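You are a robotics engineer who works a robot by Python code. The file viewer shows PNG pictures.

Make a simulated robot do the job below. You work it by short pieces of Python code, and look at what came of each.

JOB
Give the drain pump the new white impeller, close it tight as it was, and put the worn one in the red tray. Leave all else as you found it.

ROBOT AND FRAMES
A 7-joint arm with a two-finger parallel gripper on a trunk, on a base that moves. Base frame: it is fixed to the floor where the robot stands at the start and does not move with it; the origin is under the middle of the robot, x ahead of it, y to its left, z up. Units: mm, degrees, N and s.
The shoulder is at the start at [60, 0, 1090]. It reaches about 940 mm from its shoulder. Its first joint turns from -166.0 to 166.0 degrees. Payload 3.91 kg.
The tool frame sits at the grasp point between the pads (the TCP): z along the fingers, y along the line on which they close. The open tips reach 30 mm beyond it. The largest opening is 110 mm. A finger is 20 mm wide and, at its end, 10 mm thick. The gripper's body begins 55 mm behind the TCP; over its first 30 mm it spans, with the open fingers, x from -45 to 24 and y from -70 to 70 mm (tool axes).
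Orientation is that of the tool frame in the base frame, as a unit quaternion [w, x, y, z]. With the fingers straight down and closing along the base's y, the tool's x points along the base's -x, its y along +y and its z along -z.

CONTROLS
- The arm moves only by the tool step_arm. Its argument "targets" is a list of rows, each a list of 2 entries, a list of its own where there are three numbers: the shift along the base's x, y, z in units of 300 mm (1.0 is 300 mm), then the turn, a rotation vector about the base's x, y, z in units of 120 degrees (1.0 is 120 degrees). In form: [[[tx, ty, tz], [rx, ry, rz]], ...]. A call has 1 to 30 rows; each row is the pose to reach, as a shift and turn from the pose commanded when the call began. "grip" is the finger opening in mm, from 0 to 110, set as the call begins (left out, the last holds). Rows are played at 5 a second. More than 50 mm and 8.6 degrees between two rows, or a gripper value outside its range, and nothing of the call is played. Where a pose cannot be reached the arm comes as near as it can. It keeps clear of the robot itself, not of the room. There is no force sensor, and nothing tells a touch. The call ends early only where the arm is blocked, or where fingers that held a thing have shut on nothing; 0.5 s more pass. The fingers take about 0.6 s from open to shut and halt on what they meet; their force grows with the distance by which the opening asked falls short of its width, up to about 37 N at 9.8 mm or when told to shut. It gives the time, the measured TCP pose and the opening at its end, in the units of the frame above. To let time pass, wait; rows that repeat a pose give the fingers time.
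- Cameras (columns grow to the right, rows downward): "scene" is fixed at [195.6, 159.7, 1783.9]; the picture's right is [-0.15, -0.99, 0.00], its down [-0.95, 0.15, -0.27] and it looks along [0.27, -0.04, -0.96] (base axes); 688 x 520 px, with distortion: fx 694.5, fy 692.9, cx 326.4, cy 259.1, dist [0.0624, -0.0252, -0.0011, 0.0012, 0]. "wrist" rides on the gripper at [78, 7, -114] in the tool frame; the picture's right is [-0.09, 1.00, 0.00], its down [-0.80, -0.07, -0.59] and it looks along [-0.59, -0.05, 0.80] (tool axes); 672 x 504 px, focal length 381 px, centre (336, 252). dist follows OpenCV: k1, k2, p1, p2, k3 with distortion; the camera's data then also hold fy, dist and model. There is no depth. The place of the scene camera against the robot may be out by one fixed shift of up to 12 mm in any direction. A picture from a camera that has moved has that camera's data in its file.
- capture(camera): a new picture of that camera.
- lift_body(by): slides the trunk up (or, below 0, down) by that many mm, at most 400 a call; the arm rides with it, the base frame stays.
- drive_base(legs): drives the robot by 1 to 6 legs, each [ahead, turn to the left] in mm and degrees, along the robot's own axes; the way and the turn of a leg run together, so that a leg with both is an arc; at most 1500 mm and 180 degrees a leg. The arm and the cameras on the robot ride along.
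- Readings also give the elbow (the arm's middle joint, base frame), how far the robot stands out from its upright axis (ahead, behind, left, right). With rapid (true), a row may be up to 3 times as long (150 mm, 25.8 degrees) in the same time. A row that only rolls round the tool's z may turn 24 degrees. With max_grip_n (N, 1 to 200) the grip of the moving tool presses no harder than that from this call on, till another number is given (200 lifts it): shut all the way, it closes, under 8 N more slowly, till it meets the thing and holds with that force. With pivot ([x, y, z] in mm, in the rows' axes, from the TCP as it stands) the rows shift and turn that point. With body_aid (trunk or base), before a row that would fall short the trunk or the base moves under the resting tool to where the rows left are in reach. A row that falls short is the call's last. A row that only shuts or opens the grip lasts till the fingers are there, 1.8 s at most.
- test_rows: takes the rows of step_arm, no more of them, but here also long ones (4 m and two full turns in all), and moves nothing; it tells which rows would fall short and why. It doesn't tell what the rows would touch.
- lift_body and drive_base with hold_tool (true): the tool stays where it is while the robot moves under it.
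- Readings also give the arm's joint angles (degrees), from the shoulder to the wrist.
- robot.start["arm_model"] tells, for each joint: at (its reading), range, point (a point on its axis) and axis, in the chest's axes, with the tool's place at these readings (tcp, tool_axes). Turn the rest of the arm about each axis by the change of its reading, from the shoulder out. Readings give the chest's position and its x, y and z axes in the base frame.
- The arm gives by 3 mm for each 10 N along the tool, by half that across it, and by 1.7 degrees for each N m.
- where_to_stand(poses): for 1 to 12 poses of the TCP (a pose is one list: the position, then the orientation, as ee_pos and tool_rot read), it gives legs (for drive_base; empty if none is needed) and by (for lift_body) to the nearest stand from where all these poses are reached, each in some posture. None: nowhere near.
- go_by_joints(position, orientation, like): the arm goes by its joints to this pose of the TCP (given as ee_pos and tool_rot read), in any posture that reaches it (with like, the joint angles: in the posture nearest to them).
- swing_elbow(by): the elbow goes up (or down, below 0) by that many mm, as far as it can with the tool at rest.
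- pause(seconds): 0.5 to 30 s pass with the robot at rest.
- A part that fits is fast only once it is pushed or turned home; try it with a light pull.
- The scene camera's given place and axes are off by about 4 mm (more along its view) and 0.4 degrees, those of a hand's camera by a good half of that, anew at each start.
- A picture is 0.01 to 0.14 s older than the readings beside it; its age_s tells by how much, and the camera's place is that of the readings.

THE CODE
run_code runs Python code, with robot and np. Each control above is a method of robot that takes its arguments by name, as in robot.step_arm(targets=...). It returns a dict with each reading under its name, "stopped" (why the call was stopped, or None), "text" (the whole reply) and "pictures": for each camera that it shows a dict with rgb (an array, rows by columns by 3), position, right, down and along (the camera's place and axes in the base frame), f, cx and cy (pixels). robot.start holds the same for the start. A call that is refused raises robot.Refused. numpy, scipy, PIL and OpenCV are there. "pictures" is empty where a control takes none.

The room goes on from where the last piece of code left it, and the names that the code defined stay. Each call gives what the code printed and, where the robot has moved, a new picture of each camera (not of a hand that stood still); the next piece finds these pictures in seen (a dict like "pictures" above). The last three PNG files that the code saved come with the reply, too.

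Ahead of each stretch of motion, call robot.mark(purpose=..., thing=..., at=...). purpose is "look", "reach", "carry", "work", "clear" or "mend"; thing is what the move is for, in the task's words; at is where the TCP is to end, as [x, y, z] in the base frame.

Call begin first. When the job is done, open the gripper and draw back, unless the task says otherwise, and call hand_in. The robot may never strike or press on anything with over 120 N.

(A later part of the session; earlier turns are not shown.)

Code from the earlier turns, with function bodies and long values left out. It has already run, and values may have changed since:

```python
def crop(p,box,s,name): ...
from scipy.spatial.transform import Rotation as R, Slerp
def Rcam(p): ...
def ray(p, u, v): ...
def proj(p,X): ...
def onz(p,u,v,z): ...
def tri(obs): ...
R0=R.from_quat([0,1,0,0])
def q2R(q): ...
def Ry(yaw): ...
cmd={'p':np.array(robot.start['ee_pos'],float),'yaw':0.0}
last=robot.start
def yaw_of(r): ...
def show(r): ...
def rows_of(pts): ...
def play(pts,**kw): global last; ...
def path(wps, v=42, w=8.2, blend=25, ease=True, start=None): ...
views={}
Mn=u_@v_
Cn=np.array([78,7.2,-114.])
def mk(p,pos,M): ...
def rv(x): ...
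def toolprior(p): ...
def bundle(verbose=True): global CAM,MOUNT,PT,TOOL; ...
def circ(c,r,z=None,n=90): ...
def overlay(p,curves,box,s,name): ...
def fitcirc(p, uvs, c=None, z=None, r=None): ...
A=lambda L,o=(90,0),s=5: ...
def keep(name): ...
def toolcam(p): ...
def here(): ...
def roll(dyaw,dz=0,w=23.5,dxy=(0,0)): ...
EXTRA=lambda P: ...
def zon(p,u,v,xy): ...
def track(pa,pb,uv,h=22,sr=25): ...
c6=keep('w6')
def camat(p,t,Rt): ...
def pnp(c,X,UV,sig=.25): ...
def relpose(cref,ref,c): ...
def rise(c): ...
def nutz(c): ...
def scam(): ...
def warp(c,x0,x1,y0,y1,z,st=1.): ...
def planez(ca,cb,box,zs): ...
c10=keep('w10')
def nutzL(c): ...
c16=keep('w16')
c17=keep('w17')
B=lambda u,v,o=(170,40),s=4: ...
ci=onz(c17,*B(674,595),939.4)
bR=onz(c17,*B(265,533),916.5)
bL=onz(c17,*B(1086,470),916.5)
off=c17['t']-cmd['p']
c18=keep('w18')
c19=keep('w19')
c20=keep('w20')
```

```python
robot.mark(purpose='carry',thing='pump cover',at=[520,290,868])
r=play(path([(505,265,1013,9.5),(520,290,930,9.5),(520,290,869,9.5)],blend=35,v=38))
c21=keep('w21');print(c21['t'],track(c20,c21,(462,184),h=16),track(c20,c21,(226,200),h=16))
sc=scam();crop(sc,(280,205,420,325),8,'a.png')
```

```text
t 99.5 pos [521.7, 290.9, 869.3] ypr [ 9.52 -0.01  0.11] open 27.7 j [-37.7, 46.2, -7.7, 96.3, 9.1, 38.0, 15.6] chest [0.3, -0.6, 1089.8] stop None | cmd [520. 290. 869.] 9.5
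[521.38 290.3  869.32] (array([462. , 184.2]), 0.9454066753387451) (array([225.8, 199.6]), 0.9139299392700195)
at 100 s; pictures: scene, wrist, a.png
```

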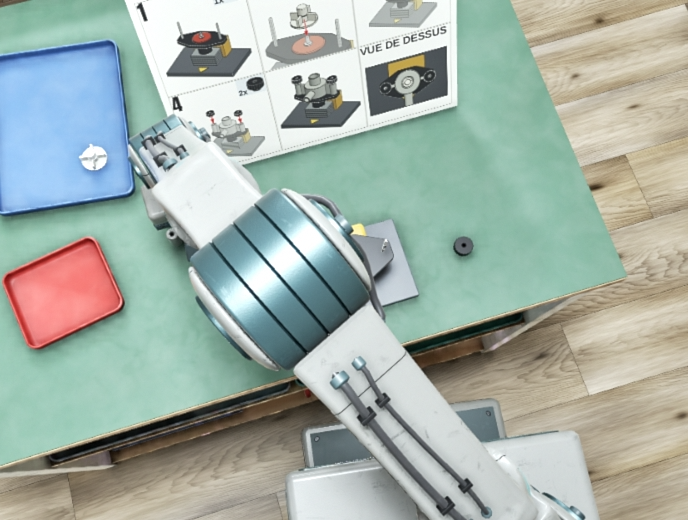

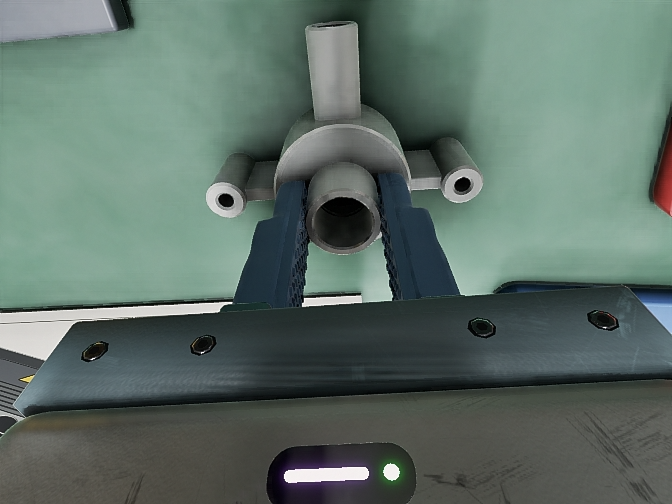

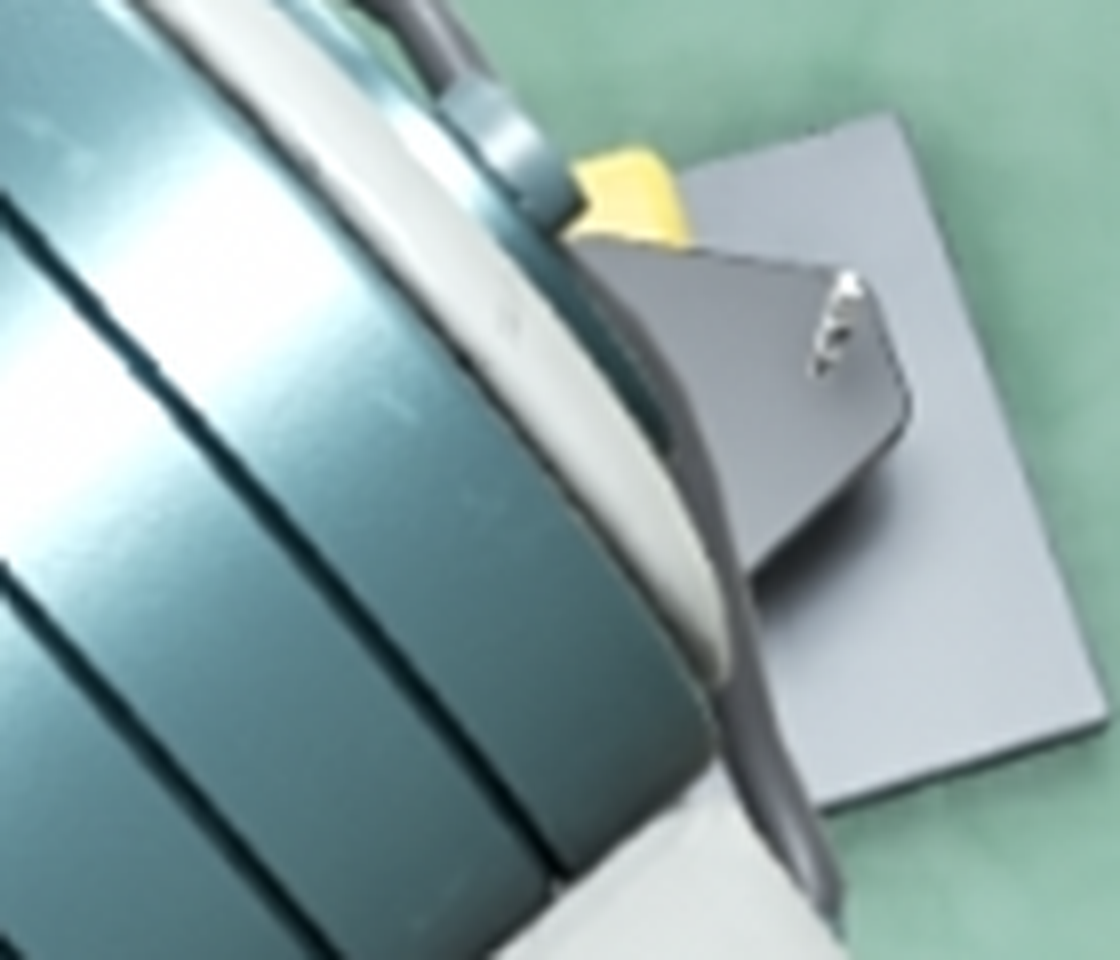

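```python
r=play([here()+[0,0,-1.8,0]])
robot.mark(purpose='clear',thing='pump cover',at=[520,290,930])
r=play([here()],grip=42)
c22=keep('w22');print(c22['t'],track(c20,c22,(462,184),h=16),track(c20,c22,(226,200),h=16))
robot.mark(purpose='reach',thing='worn impeller',at=[424,104,935])
r=play(path([(520,290,930,9.5),(500,255,995,9.5),(424.5,103.5,995,9.5),(424.5,103.5,972,9.5)],blend=30))
c23=keep('w23');print(c23['t'])
crop(c23,(210,70,470,240),5.4,'a.png')
```

```text
t 100.2 pos [521.6, 291.4, 867.2] ypr [9.52 0.   0.  ] open 27.7 j [-37.8, 46.5, -7.7, 96.1, 9.1, 37.9, 15.7] chest [0.1, -0.6, 1089.8] stop None | cmd [520.  290.  867.2] 9.5
t 100.7 pos [521.6, 291.5, 867.0] ypr [ 9.52 -0.11 -0.01] open 42.0 j [-37.8, 46.5, -7.8, 96.0, 9.1, 37.9, 15.7] chest [0.2, -0.6, 1089.8] stop None | cmd [520.  290.  867.2] 9.5
[521.37 291.56 866.59] (array([461.4, 184. ]), 0.9375426173210144) (array([225.2, 199.6]), 0.9143754839897156)
t 103.2 pos [424.3, 104.3, 969.2] ypr [ 9.4  -0.12  0.1 ] open 42.0 j [-26.1, 17.7, -11.5, 128.3, 6.2, 34.4, 0.5] chest [0.1, -0.7, 1089.8] stop None | cmd [424.5 103.5 972. ] 9.5
[424.96 104.   969.49]
at 103 s; pictures: scene, wrist, a.png
```

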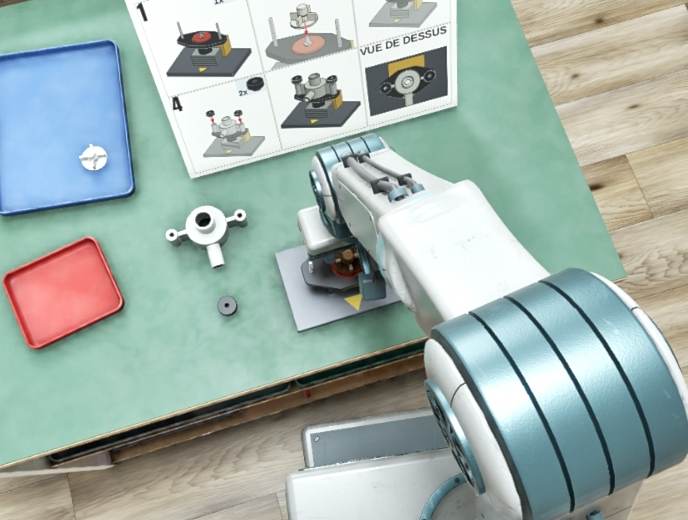

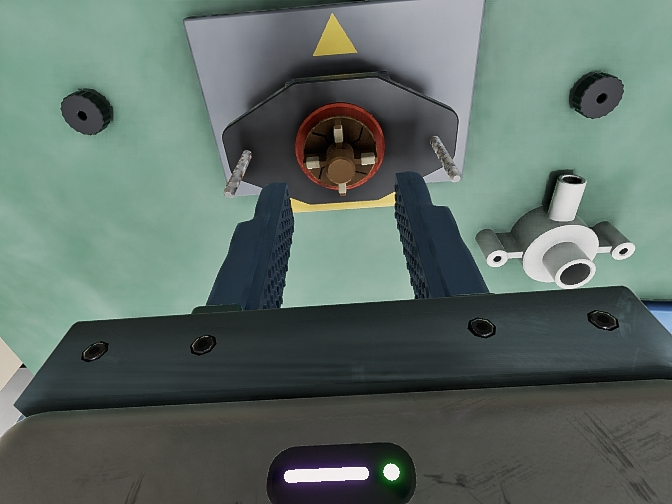

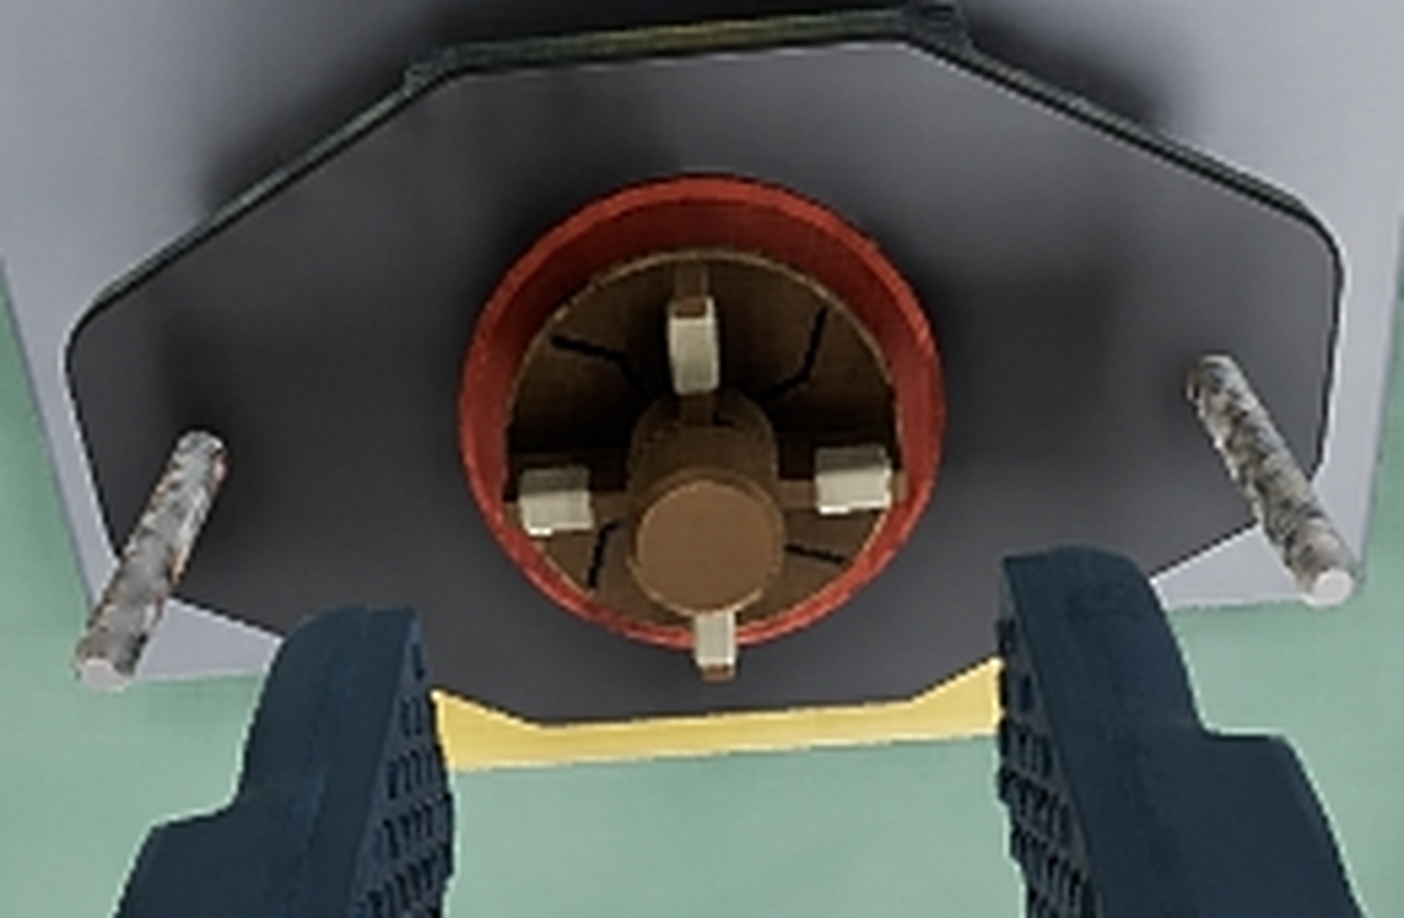

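```python
B=lambda u,v,o=(210,70),s=5.4:(o[0]+u/s,o[1]+v/s)
sR=onz(c23,*B(101,673),928);sL=onz(c23,*B(1331,585),928);ax=(sR+sL)/2;print(sR,sL,np.linalg.norm(sR-sL),ax,np.degrees(np.arctan2(*(sL-sR)[1::-1]))-90)
print('knob',fitcirc(c23,[B(*a) for a in [(635,548),(660,495),(710,478),(765,500),(785,545),(760,598),(655,595)]],c=ax))
print('disc',fitcirc(c23,[B(*a) for a in [(507,420),(555,318),(630,263),(700,248),(800,275),(870,345),(902,430),(850,575),(560,570)]],c=ax))
print('seal',fitcirc(c23,[B(*a) for a in [(460,415),(530,252),(620,190),(700,173),(820,205),(910,300),(946,420),(860,590),(560,605)]],c=ax))
print('seal xy',fitcirc(c23,[B(*a) for a in [(460,415),(530,252),(620,190),(700,173),(820,205),(910,300),(946,420),(860,590),(560,605)]],z=883))
print('vane top',zon(c23,*B(706,504),ax),'scale top',zon(c23,*B(706,507),ax))
print('knob tri',tri([(c23,*B(710,547)),(c6,200+373/4,283/4)]))
crop(c23,(290,95,390,200),10,'a.png')
sc=scam();crop(sc,(270,0,345,65),14,'b.png')
g=(255*(sc['rgb']/255.)**4).astype(np.uint8);crop(g,(72,138,116,178),20,'c.png')
```

```text
[432.64  53.96 928.  ] [417.35 153.02 928.  ] 100.23520371018047 [425.   103.49 928.  ] 8.778231145991526
knob (array([425.  , 103.49]), np.float64(912.4665261071774), np.float64(6.541496009458911), np.float64(0.2785119848119305))
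disc (array([425.  , 103.49]), np.float64(890.6416304138158), np.float64(19.01129277573041), np.float64(0.2522649290082711))
seal (array([425.  , 103.49]), np.float64(884.5628669528105), np.float64(23.817225443422206), np.float64(0.25343953958040605))
seal xy (array([425.61, 103.45]), 883, np.float64(24.013111814310697), np.float64(0.2455749118279143))
vane top [424.98 103.62 902.83] scale top [424.98 103.62 903.51]
knob tri (array([423.57, 103.89, 915.05]), array([0.16, 0.16]))
at 103 s; pictures: a.png, b.png, c.png
```

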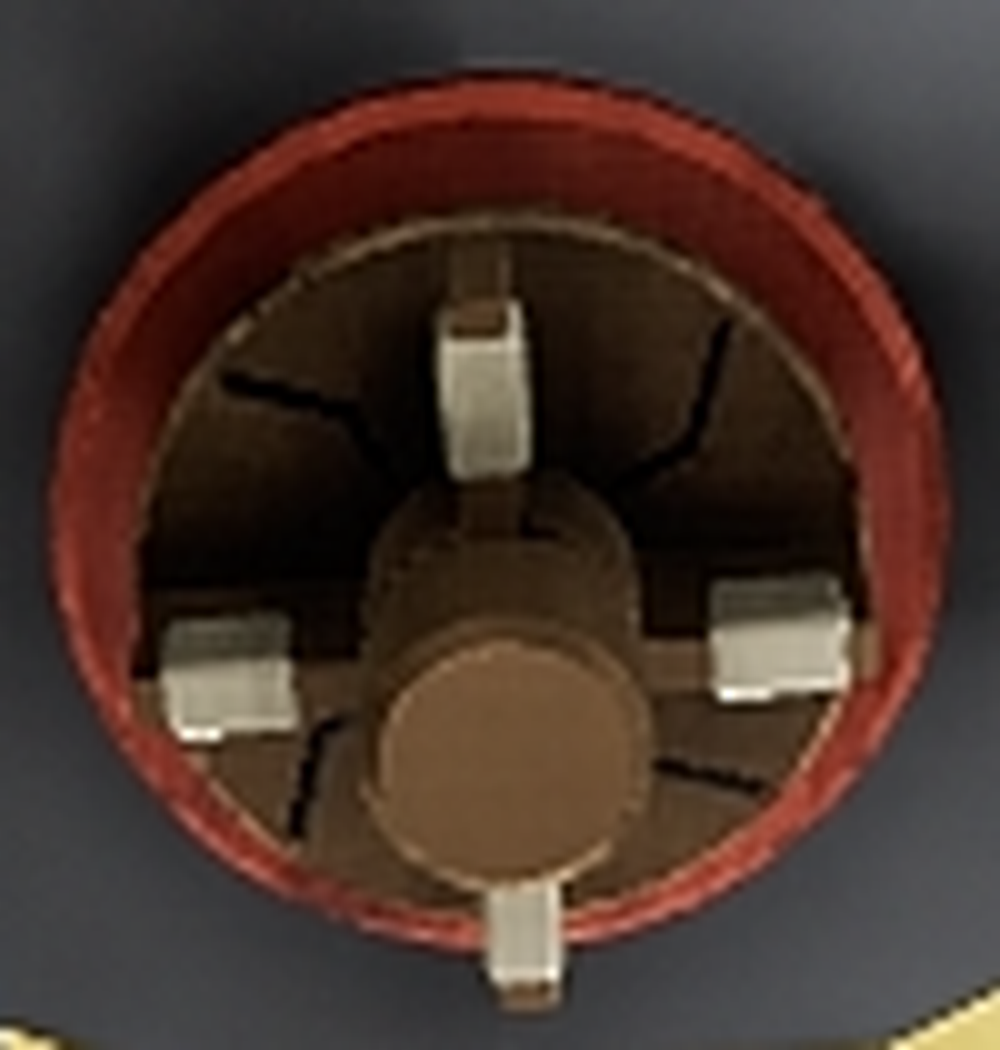

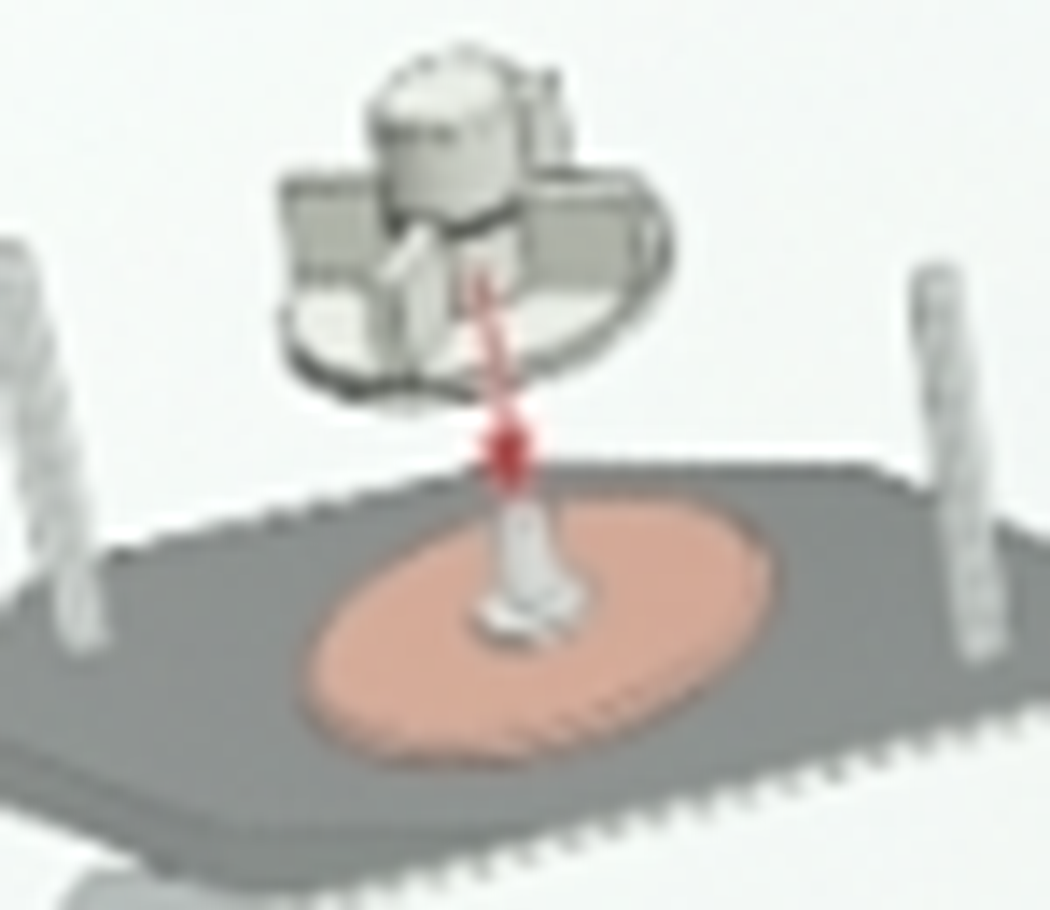

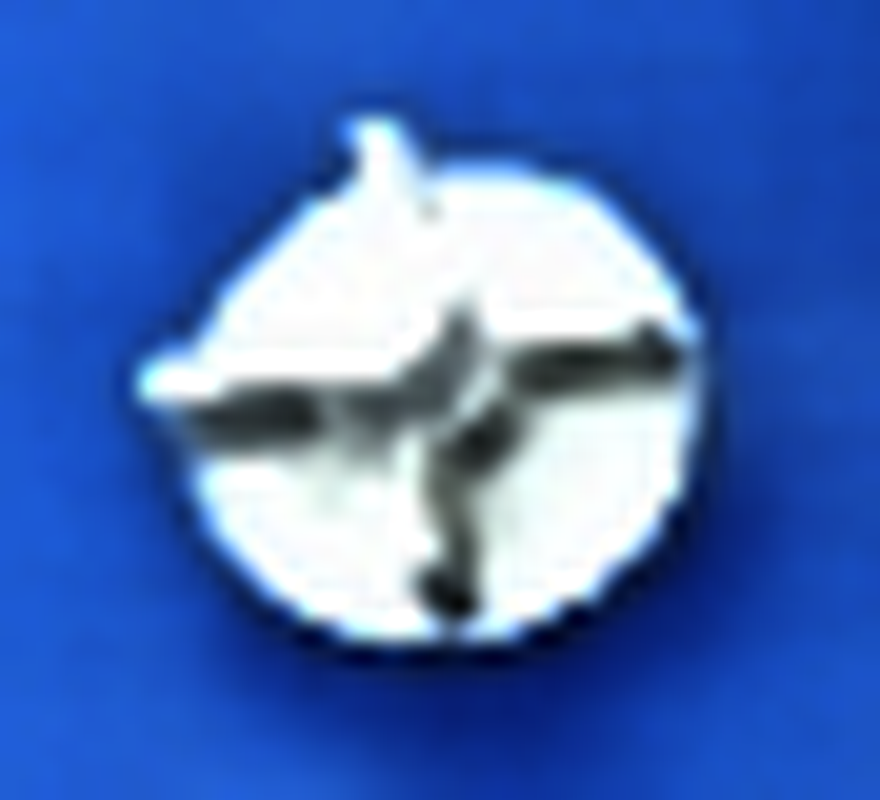

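```python
robot.mark(purpose='reach',thing='worn impeller',at=[425,103.5,935])
r=play(path([(424.6,102.8,937,9.0)],v=20),grip=24)
c24=keep('w24');print(c24['t'])
crop(c24,(200,100,500,270),4.7,'a.png')
```

```text
t 104.3 pos [424.9, 103.7, 936.2] ypr [ 9.06 -0.12  0.11] open 24.0 j [-26.5, 22.3, -12.2, 129.1, 9.5, 29.3, -2.2] chest [0.1, -0.6, 1089.7] stop None | cmd [424.6 102.8 937. ] 9.0
[425.39 103.97 936.24]
at 104 s; pictures: scene, wrist, a.png
```

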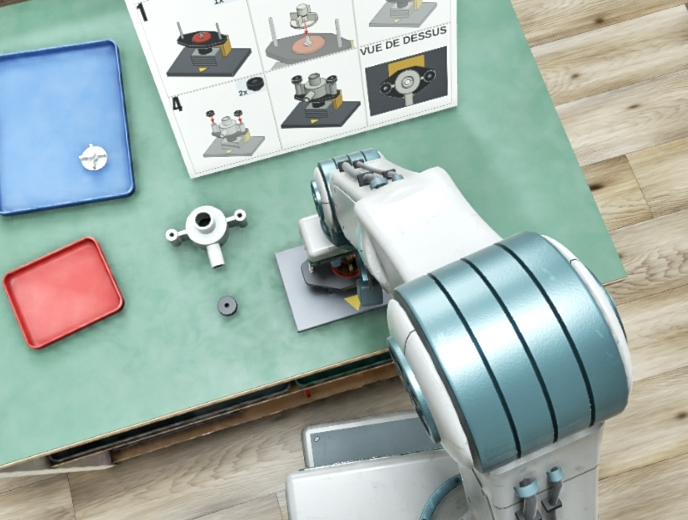

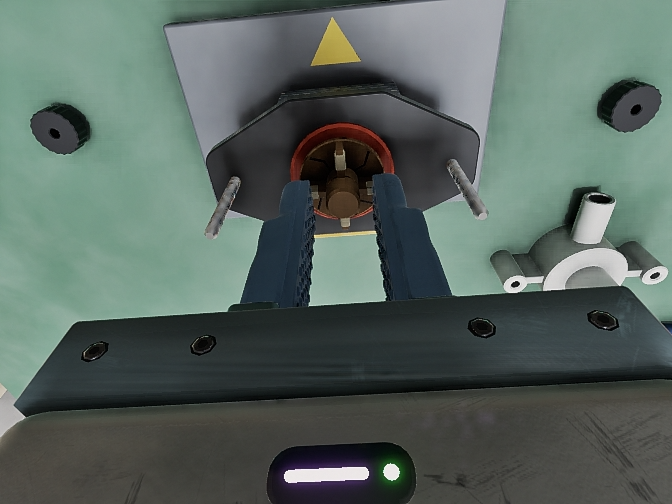

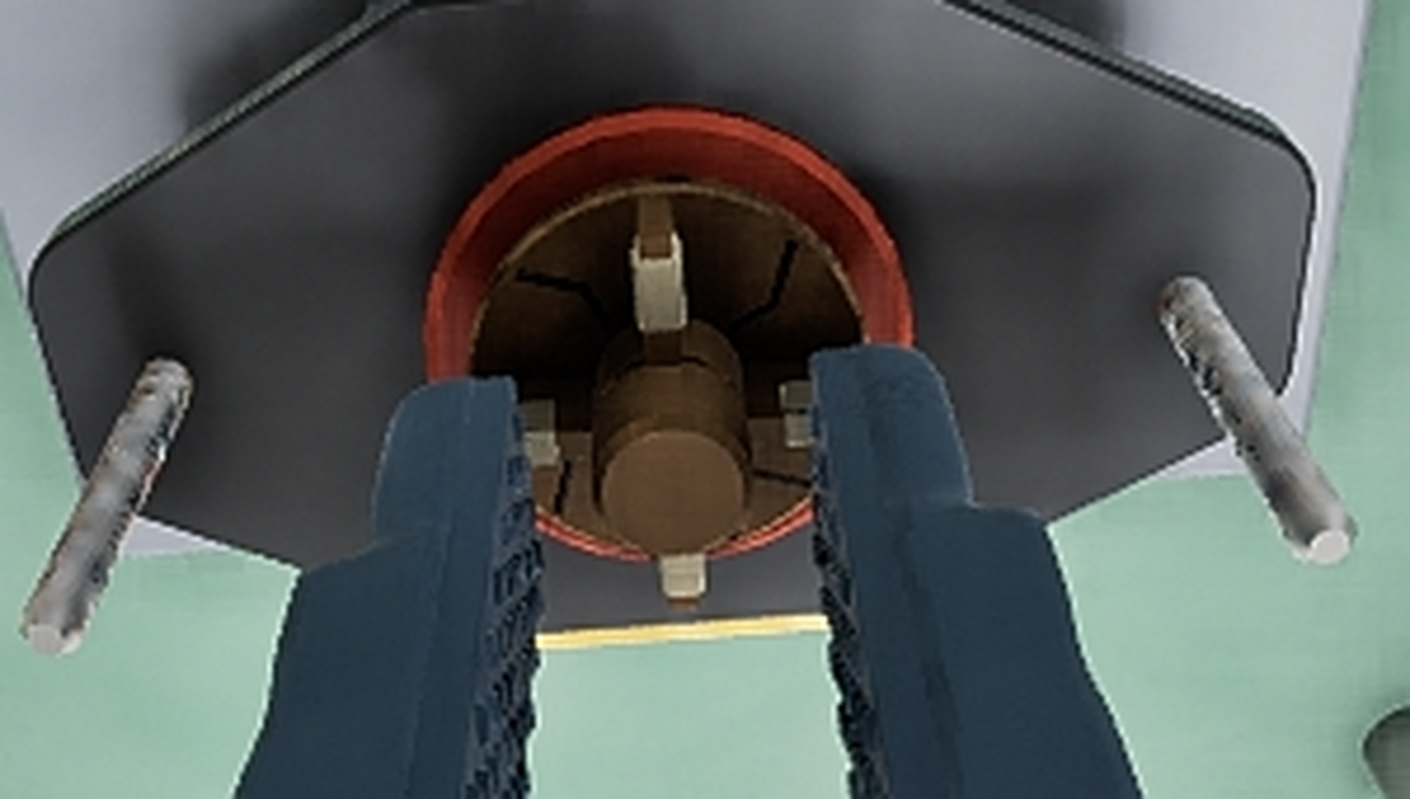

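```python
B=lambda u,v,o=(200,100),s=4.7:(o[0]+u/s,o[1]+v/s)
sR=onz(c24,*B(44,638),928);sL=onz(c24,*B(1329,546),928);ax=(sR+sL)/2;print(sR,sL,np.linalg.norm(sR-sL),ax,zon(c24,*B(673,491),ax))
r=play([here()+[0,0,-1.6,0]])
r=play([here()],grip=0)
c25=keep('w25');print(c25['t'])
robot.mark(purpose='work',thing='worn impeller: pull off the shaft',at=[425,103.5,950])
r=play(path([here()+[0,.6,14,0]],v=5))
c26=keep('w26');print(c26['t'])
crop(c25,(200,100,500,270),4,'a.png');crop(c26,(200,100,500,270),4,'b.png')
```

```text
[432.35  54.22 928.  ] [417.11 153.83 928.  ] 100.76698579185462 [424.73 104.02 928.  ] [424.72 104.12 911.84]
t 104.6 pos [425.2, 103.7, 936.3] ypr [ 9.06 -0.12  0.11] open 24.0 j [-26.5, 22.3, -12.2, 129.1, 9.5, 29.3, -2.2] chest [0.2, -0.7, 1089.7] stop None | cmd [424.6 102.8 935.4] 9.0
t 105.2 pos [425.2, 103.8, 936.4] ypr [ 9.06 -0.11 -0.01] open 12.4 j [-26.5, 22.3, -12.2, 129.1, 9.5, 29.3, -2.1] chest [0.1, -0.7, 1089.7] stop None | cmd [424.6 102.8 935.4] 9.0
[425.65 104.09 936.4 ]
t 106.6 pos [425.6, 104.8, 948.8] ypr [ 9.06 -0.12  0.11] open 12.4 j [-27.2, 20.5, -12.7, 128.7, 8.7, 31.4, -1.2] chest [0.2, -0.8, 1089.7] stop None | cmd [424.6 103.4 949.4] 9.0
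[425.83 105.2  949.23]
at 107 s; pictures: scene, wrist, a.png, b.png
```

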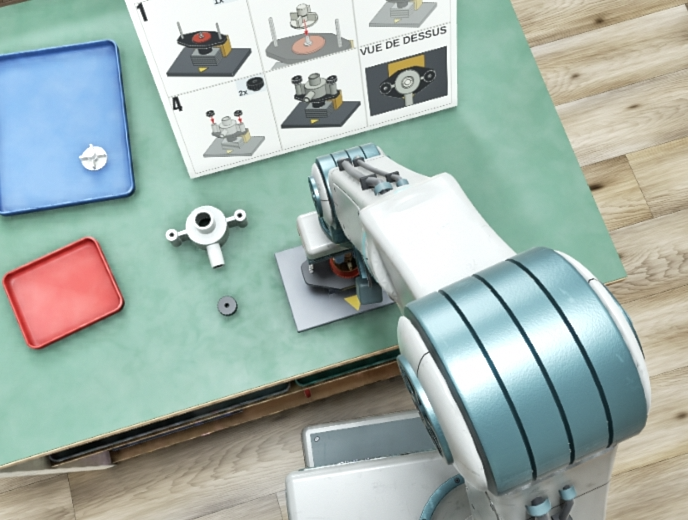

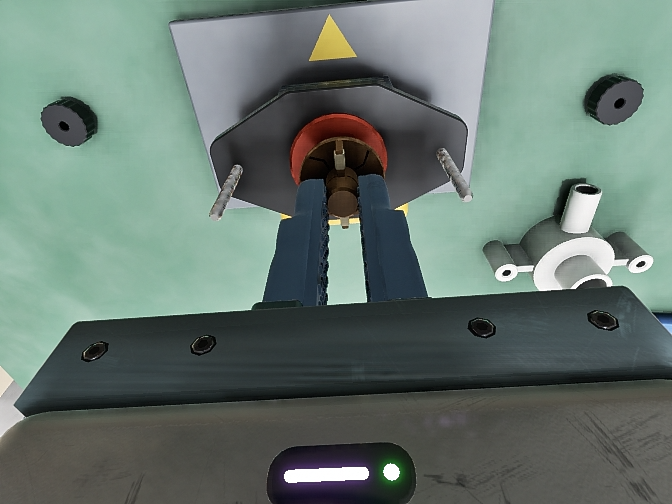

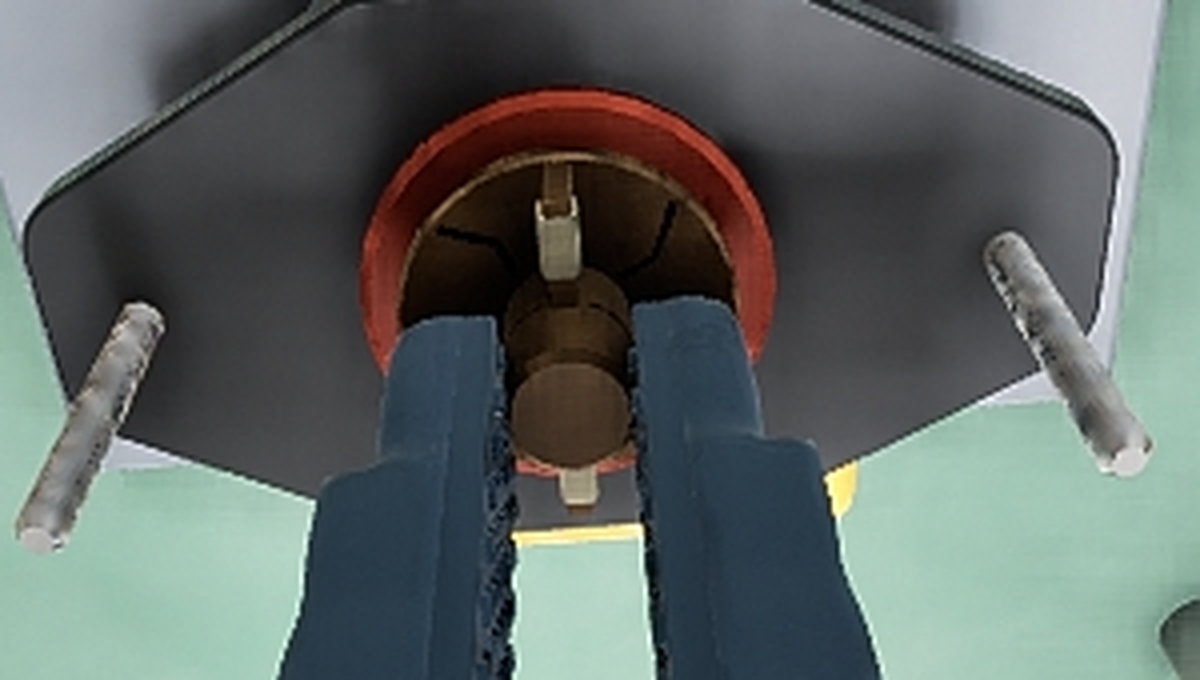

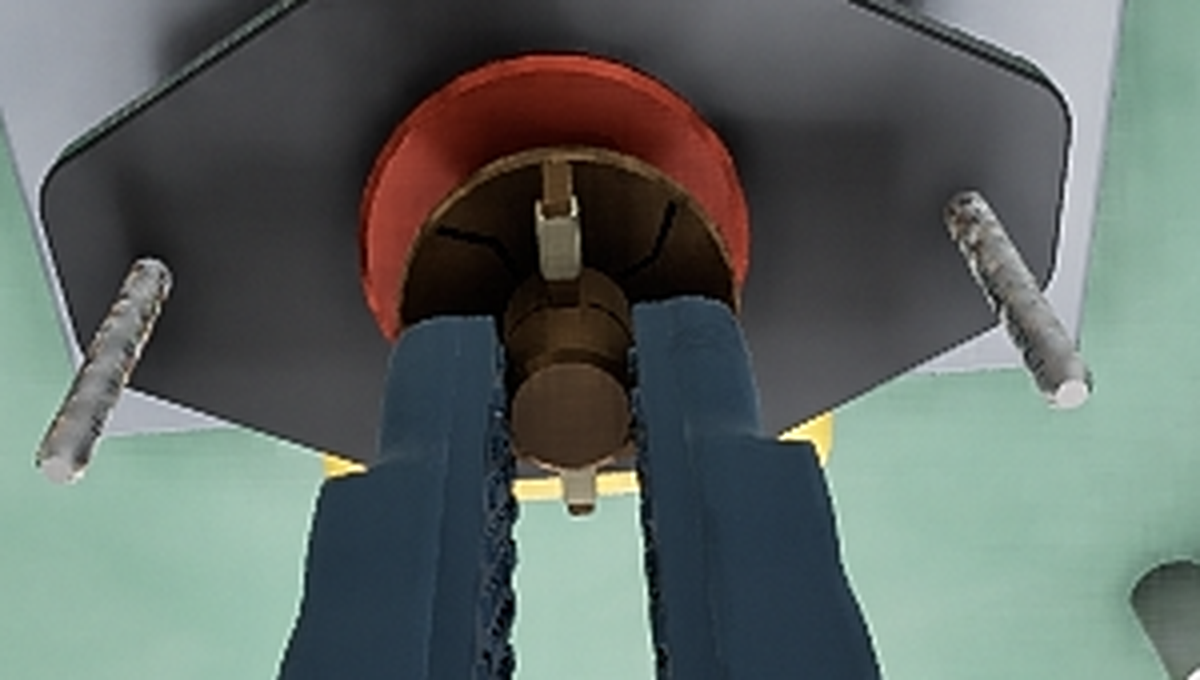

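```python
cS=CAM['S']
print('red',[onz(cS,u,v,815) for u,v in [(92,236),(126,306),(32,350),(2,277)]],'imp',onz(cS,72+445/20,138+402/20,806))
robot.mark(purpose='carry',thing='worn impeller',at=[462,508,852])
r=play(path([(424.6,103.4,995,9),(432,150,997,9)],blend=14,v=30))
c27=keep('w27');print(c27['t'])
uv=proj(c27,[425,104,890])[0].astype(int)
crop(c27,(uv[0]-50,uv[1]-45,uv[0]+50,uv[1]+45),11,'a.png')
```

```text
red [array([535.27, 459.62, 815.  ]), array([424.23, 419.14, 815.  ]), array([381.87, 550.93, 815.  ]), array([492.95, 588.34, 815.  ])] imp [661.33 450.84 806.  ]
t 107.9 pos [433.5, 150.4, 997.3] ypr [ 9.06 -0.11 -0.01] open 12.4 j [-33.0, 17.0, -12.5, 122.8, 5.6, 40.6, 7.7] chest [0.3, -0.6, 1089.7] stop None | cmd [432. 150. 997.] 9.0
[433.28 151.27 997.14]
at 108 s; pictures: scene, wrist, a.png
```

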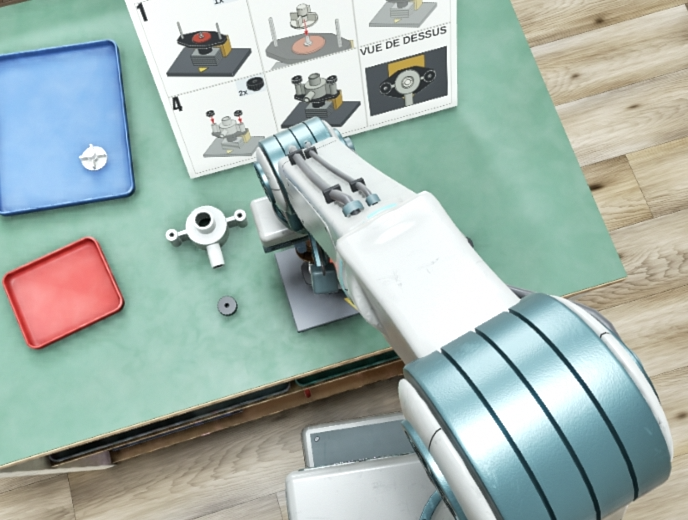

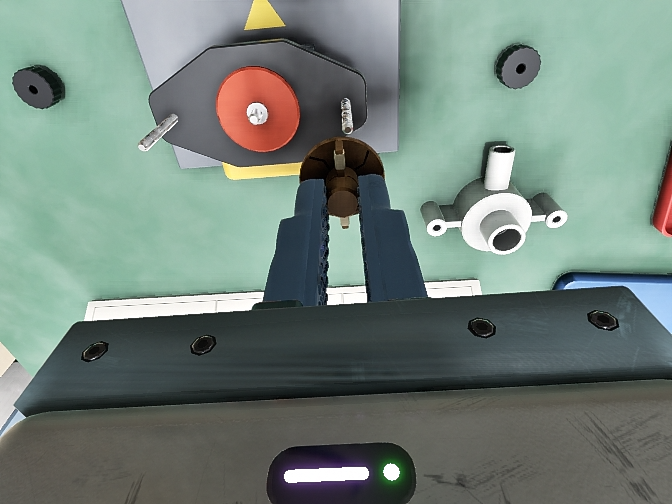

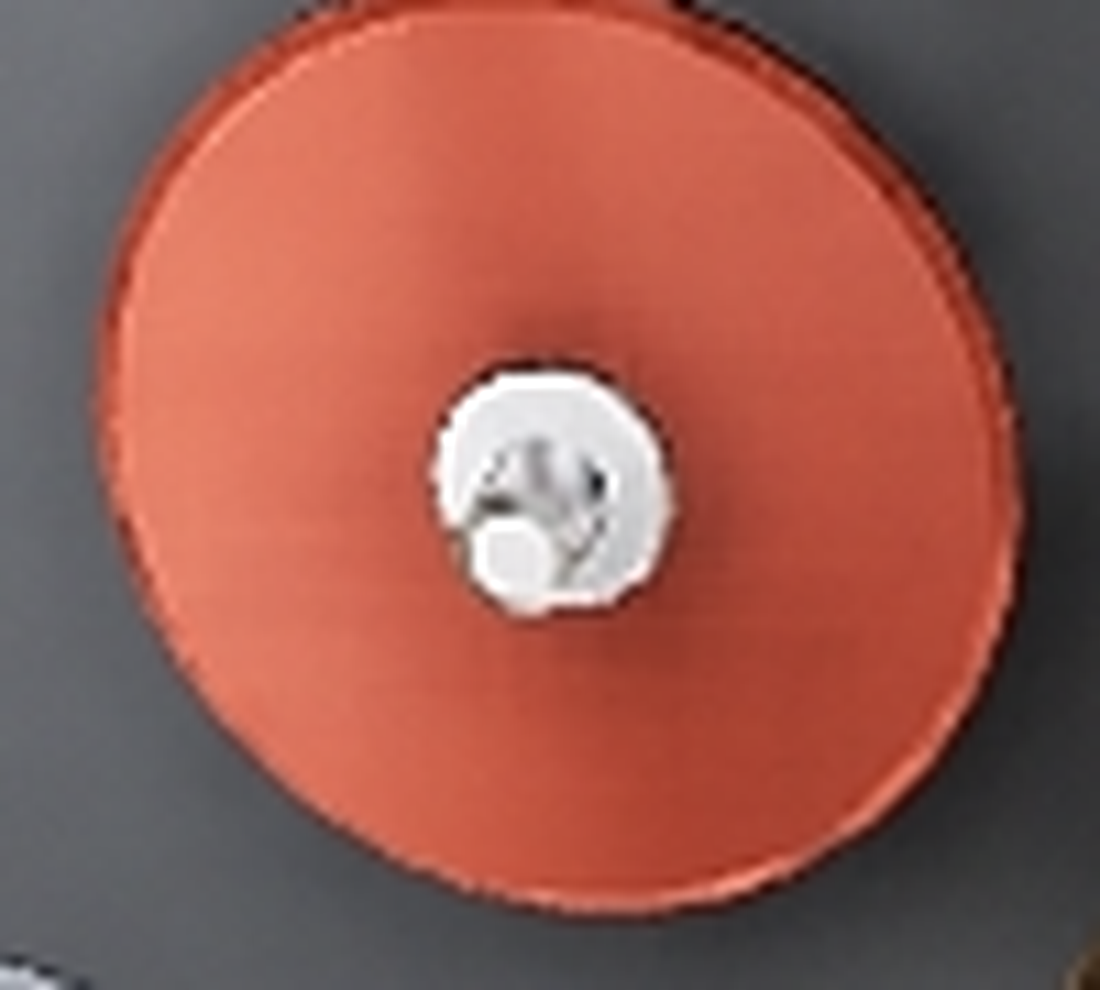

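```python
B=lambda u,v,o=(uv[0]-50,uv[1]-45),s=11:(o[0]+u/s,o[1]+v/s)
sR=onz(c27,142.3,148,928);sL=onz(c27,348,130.5,928);ax=(sR+sL)/2;print(sR,sL,np.linalg.norm(sR-sL),ax)
print('tip',zon(c27,*B(513,560),ax),'collar',zon(c27,*B(551,490),ax),'seal',fitcirc(c27,[B(*a) for a in [(122,400),(220,110),(470,10),(800,130),(1000,480),(930,770),(620,912),(300,780)]],c=ax))
robot.mark(purpose='carry',thing='worn impeller',at=[460,503,852])
r=play(path([(458,480,975,9),(460,503,900,9),(460,503,853,9)],blend=40,v=42))
c28=keep('w28');print(c28['t'],track(c27,c28,(342.8,203.5),h=14))
```

```text
[432.93  53.95 928.  ] [417.69 153.17 928.  ] 100.38831633180143 [425.31 103.56 928.  ]
tip [425.13 103.25 898.87] collar [425.11 103.21 887.48] seal (array([425.31, 103.56]), np.float64(886.2773089512494), np.float64(22.693138259785332), np.float64(0.4321845185877259))
t 110.9 pos [460.1, 504.1, 850.8] ypr [ 9.06 -0.11 -0.01] open 12.4 j [-55.2, 60.1, -6.6, 69.3, 7.4, 51.0, 38.2] chest [0.2, -0.5, 1089.4] stop None | cmd [460. 503. 853.] 9.0
[460.68 503.83 851.04] (array([343.2, 203.5]), 0.6399751901626587)
at 111 s; pictures: scene, wrist
```

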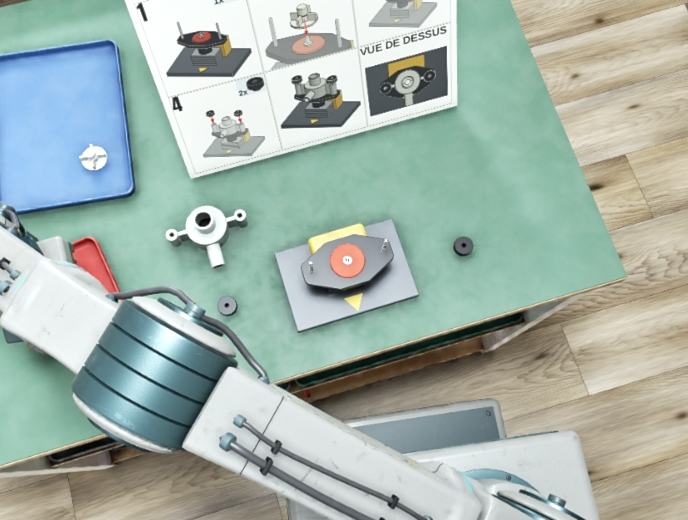

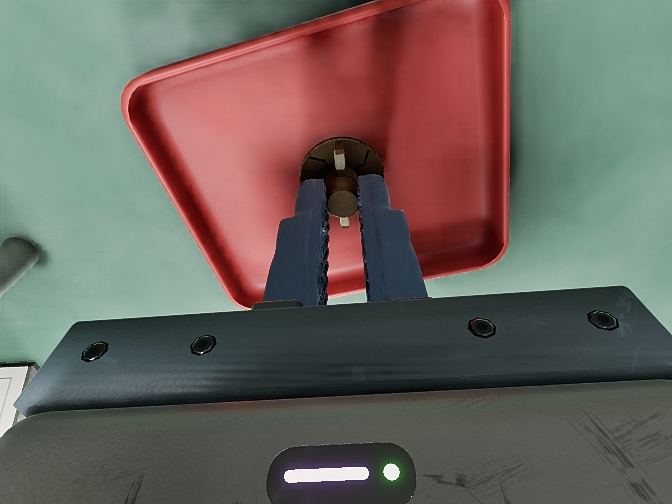

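```python
robot.mark(purpose='clear',thing='worn impeller',at=[460,503,900])
r=play([here()],grip=26)
c29=keep('w29');print(c29['t'],track(c28,c29,(342.8,203.5),h=14))
for yaw in (9,37,0):
  print(robot.test_rows(targets=rows_of([(460,503,920,9),(661,451,920,yaw),(661,451,890,yaw),(661,451,850,yaw)]))['text'])
def quat(Rm): q=Rm.as_quat(); return [float(q[3]),*map(float,q[:3])]
print(robot.where_to_stand(poses=[[661,451,850,*quat(Ry(9))],[661,451,920,*quat(Ry(9))],[425,104,935,*quat(Ry(9))],[440,-70,835,*quat(Ry(9))]])['text'])
print('base front',onz(cS,305,428,250),onz(cS,497,400,250),'trunk',onz(cS,287,475,900),onz(cS,575,432,900),'table',onz(cS,0,466,800),onz(cS,625,276,800))
```

```text
t 111.4 pos [460.1, 504.2, 850.5] ypr [ 9.06 -0.11 -0.01] open 26.4 j [-55.2, 60.1, -6.6, 69.2, 7.4, 51.0, 38.2] chest [0.1, -0.5, 1089.4] stop None | cmd [460. 503. 853.] 9.0
[460.69 503.98 850.74] (array([342.2, 203.5]), 0.7870962023735046)
would fall short: row 2, 3, 4 (row 2: the arm is stretched; short by 32.0 mm and 0.0 degrees; no clear posture reaches the last pose from here; it does with the base 100.0 mm ahead and 0.0 to the left; it does with the tool turned by [24.0, -18.0, 0.0] degrees about the base axes; with body_aid the robot looks for a place from which the rows are in reach)
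would fall short: row 2, 3, 4 (row 2: the arm is stretched; short by 33.0 mm and 4.0 degrees; no clear posture reaches the last pose from here; it does with the base 100.0 mm ahead and 0.0 to the left; it does with the tool turned by [18.0, -24.0, 0.0] degrees about the base axes; with body_aid the robot looks for a place from which the rows are in reach)
would fall short: row 2, 3, 4 (row 2: the arm is stretched; short by 32.0 mm and 1.0 degrees; no clear posture reaches the last pose from here; it does with the base 100.0 mm ahead and 0.0 to the left; it does with the tool turned by [21.0, -21.0, 0.0] degrees about the base axes; with body_aid the robot looks for a place from which the rows are in reach)
legs: [[0.0, -90.0], [-225.0, 0.0], [0.0, 90.0]]
by: 0.0
base front [239.03 208.99 250.  ] [ 235.77 -208.32  250.  ] trunk [165.53 220.16 900.  ] [ 163.68 -134.19  900.  ] table [234.94 603.83 800.  ] [ 363.33 -292.34  800.  ]
at 111 s; pictures: scene, wrist
```

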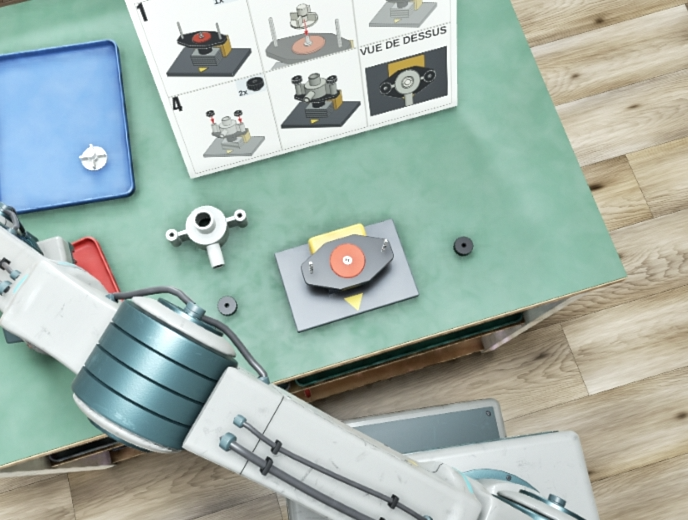

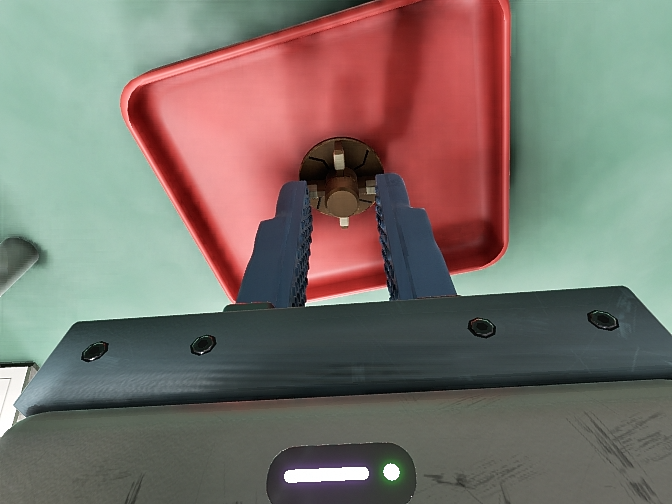

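```python
cmd['lean']=0.
def RR(yaw,lean=0.): return R.from_euler('z',yaw,degrees=True)*R.from_euler('y',-lean,degrees=True)*R0
def five(q): q=np.array(q,float); return q if len(q)==5 else np.r_[q,0.]
def here(): return np.r_[cmd['p'],cmd['yaw'],cmd['lean']]
def rel(dx=0,dy=0,dz=0,dyaw=0,dl=0): return here()+[dx,dy,dz,dyaw,dl]
def rows_of(pts):
    out=[]
    for q in map(five,pts):
        if abs(q[4]-cmd['lean'])<1e-9: w=[0.,0.,float((q[3]-cmd['yaw'])/120)]
        else: w=list(map(float,(RR(q[3],q[4])*RR(cmd['yaw'],cmd['lean']).inv()).as_rotvec(degrees=True)/120))
        out.append([list(map(float,(q[:3]-cmd['p'])/300)),w])
    return out
def play(pts,**kw):
    global last
    pts=[five(q) for q in pts]
    for i in range(0,len(pts),30):
        ch=pts[i:i+30]
        r=robot.step_arm(targets=rows_of(ch),**kw)
        cmd['p']=ch[-1][:3].copy();cmd['yaw']=float(ch[-1][3]);cmd['lean']=float(ch[-1][4]); last=r
        if r['stopped']:
            print('STOPPED',r['text']); break
    show(r); return r
def path(wps,v=42,w=8.2,blend=25,ease=True):
    P=[here()]+[five(q) for q in wps]; D=[P[0]]
    for i in range(1,len(P)-1):
        a,b,c=P[i-1],P[i],P[i+1]
        la,lc=np.linalg.norm((b-a)[:3]),np.linalg.norm((c-b)[:3])
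        s=b+(a-b)*min(.45,blend/max(la,1e-6)); e=b+(c-b)*min(.45,blend/max(lc,1e-6))
        for t in np.linspace(0,1,12): D.append((1-t)**2*s+2*t*(1-t)*b+t*t*e)
    D.append(P[-1]); D=np.array(D); d=np.diff(D,axis=0)
    T=np.r_[0,np.cumsum(np.maximum(np.linalg.norm(d[:,:3],axis=1)/v,np.linalg.norm(d[:,3:],axis=1)/w)+1e-9)]
    n=1
    while True:
        sp=np.ones(n)
        if ease:
            for k,f in enumerate([.45,.8]):
                if k<n: sp[k]=min(sp[k],f)
            for k,f in enumerate([.3,.7]):
                if k<n: sp[-1-k]=min(sp[-1-k],f)
        if sp.sum()>=T[-1]: break
        n+=1
    ts=np.cumsum(sp)/sp.sum()*T[-1]
    return [np.array([np.interp(t,T,D[:,k]) for k in range(5)]) for t in ts]
def roll(dyaw,dz=0,w=23.5): return path([rel(dz=dz,dyaw=dyaw)],w=w)
def toolprior(p):
    Rs=[R.from_matrix(Rcam(p)@Mn.T),q2R(p['q'])]
    if 'cmd' in p: Rs+=[RR(*p['cmd'][3:])]
    Rm=R.concatenate(Rs).mean()
    return np.mean([p['position']-Rm.apply(Cn),p['ee']],0),Rm.as_matrix()
def keep(name):
    r=last
    p=dict(robot.capture(camera='wrist')['pictures']['wrist']); p['ee']=np.array(r['ee_pos']); p['q']=r['tool_rot']; p['open']=r['opening']; p['cmd']=tuple(here().tolist()); views[name]=p
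    return camat(p,*toolprior(p))
def tipat(X,yaw,lean): return np.r_[np.array(X,float)-RR(yaw,lean).apply([0,0,30]),yaw,lean]
P=path([(460,503,905,12,0),tipat([640,456,900],35,12),tipat([661,451,862],37,12)],blend=30)
print(len(P),robot.test_rows(targets=rows_of(P+[tipat([661,451,820],37,12),tipat([666,455,820],37,12),tipat([671,458,820],37,12)]))['text'])
```

```text
9 every row is in reach
at 111 s; pictures: scene, wrist
```

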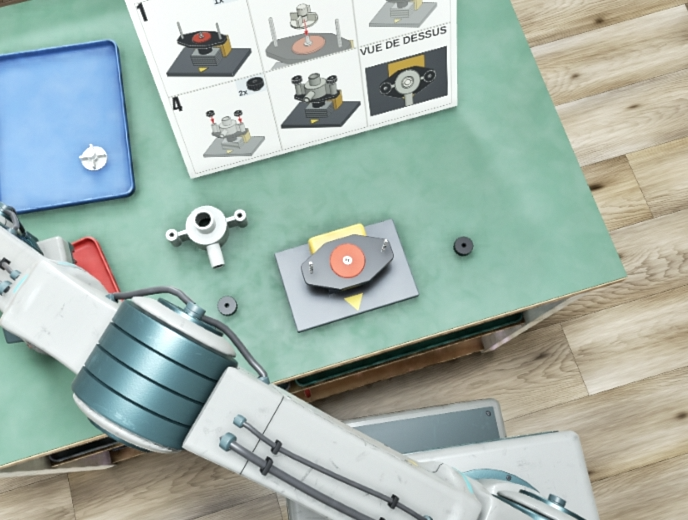

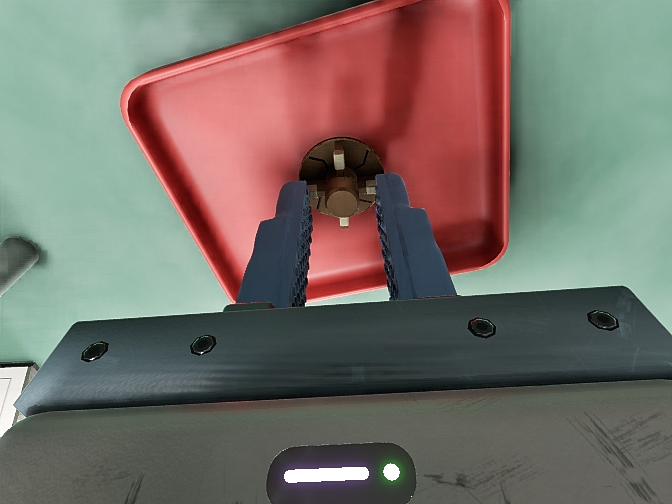

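```python
robot.mark(purpose='reach',thing='new white impeller',at=[656,447,850])
r=play(P)
c30=keep('w30');print(c30['t'])
crop(c30,(270,90,420,230),7,'a.png')
```

```text
t 113.6 pos [656.3, 446.6, 889.7] ypr [ 36.91 -11.84   0.29] open 26.4 j [-36.8, 68.3, 0.1, 45.1, 0.3, 54.8, -0.3] chest [0.2, -0.5, 1089.4] stop None | cmd [656.02 447.25 891.34] 37.0
[656.59 447.46 889.69]
at 114 s; pictures: scene, wrist, a.png
```

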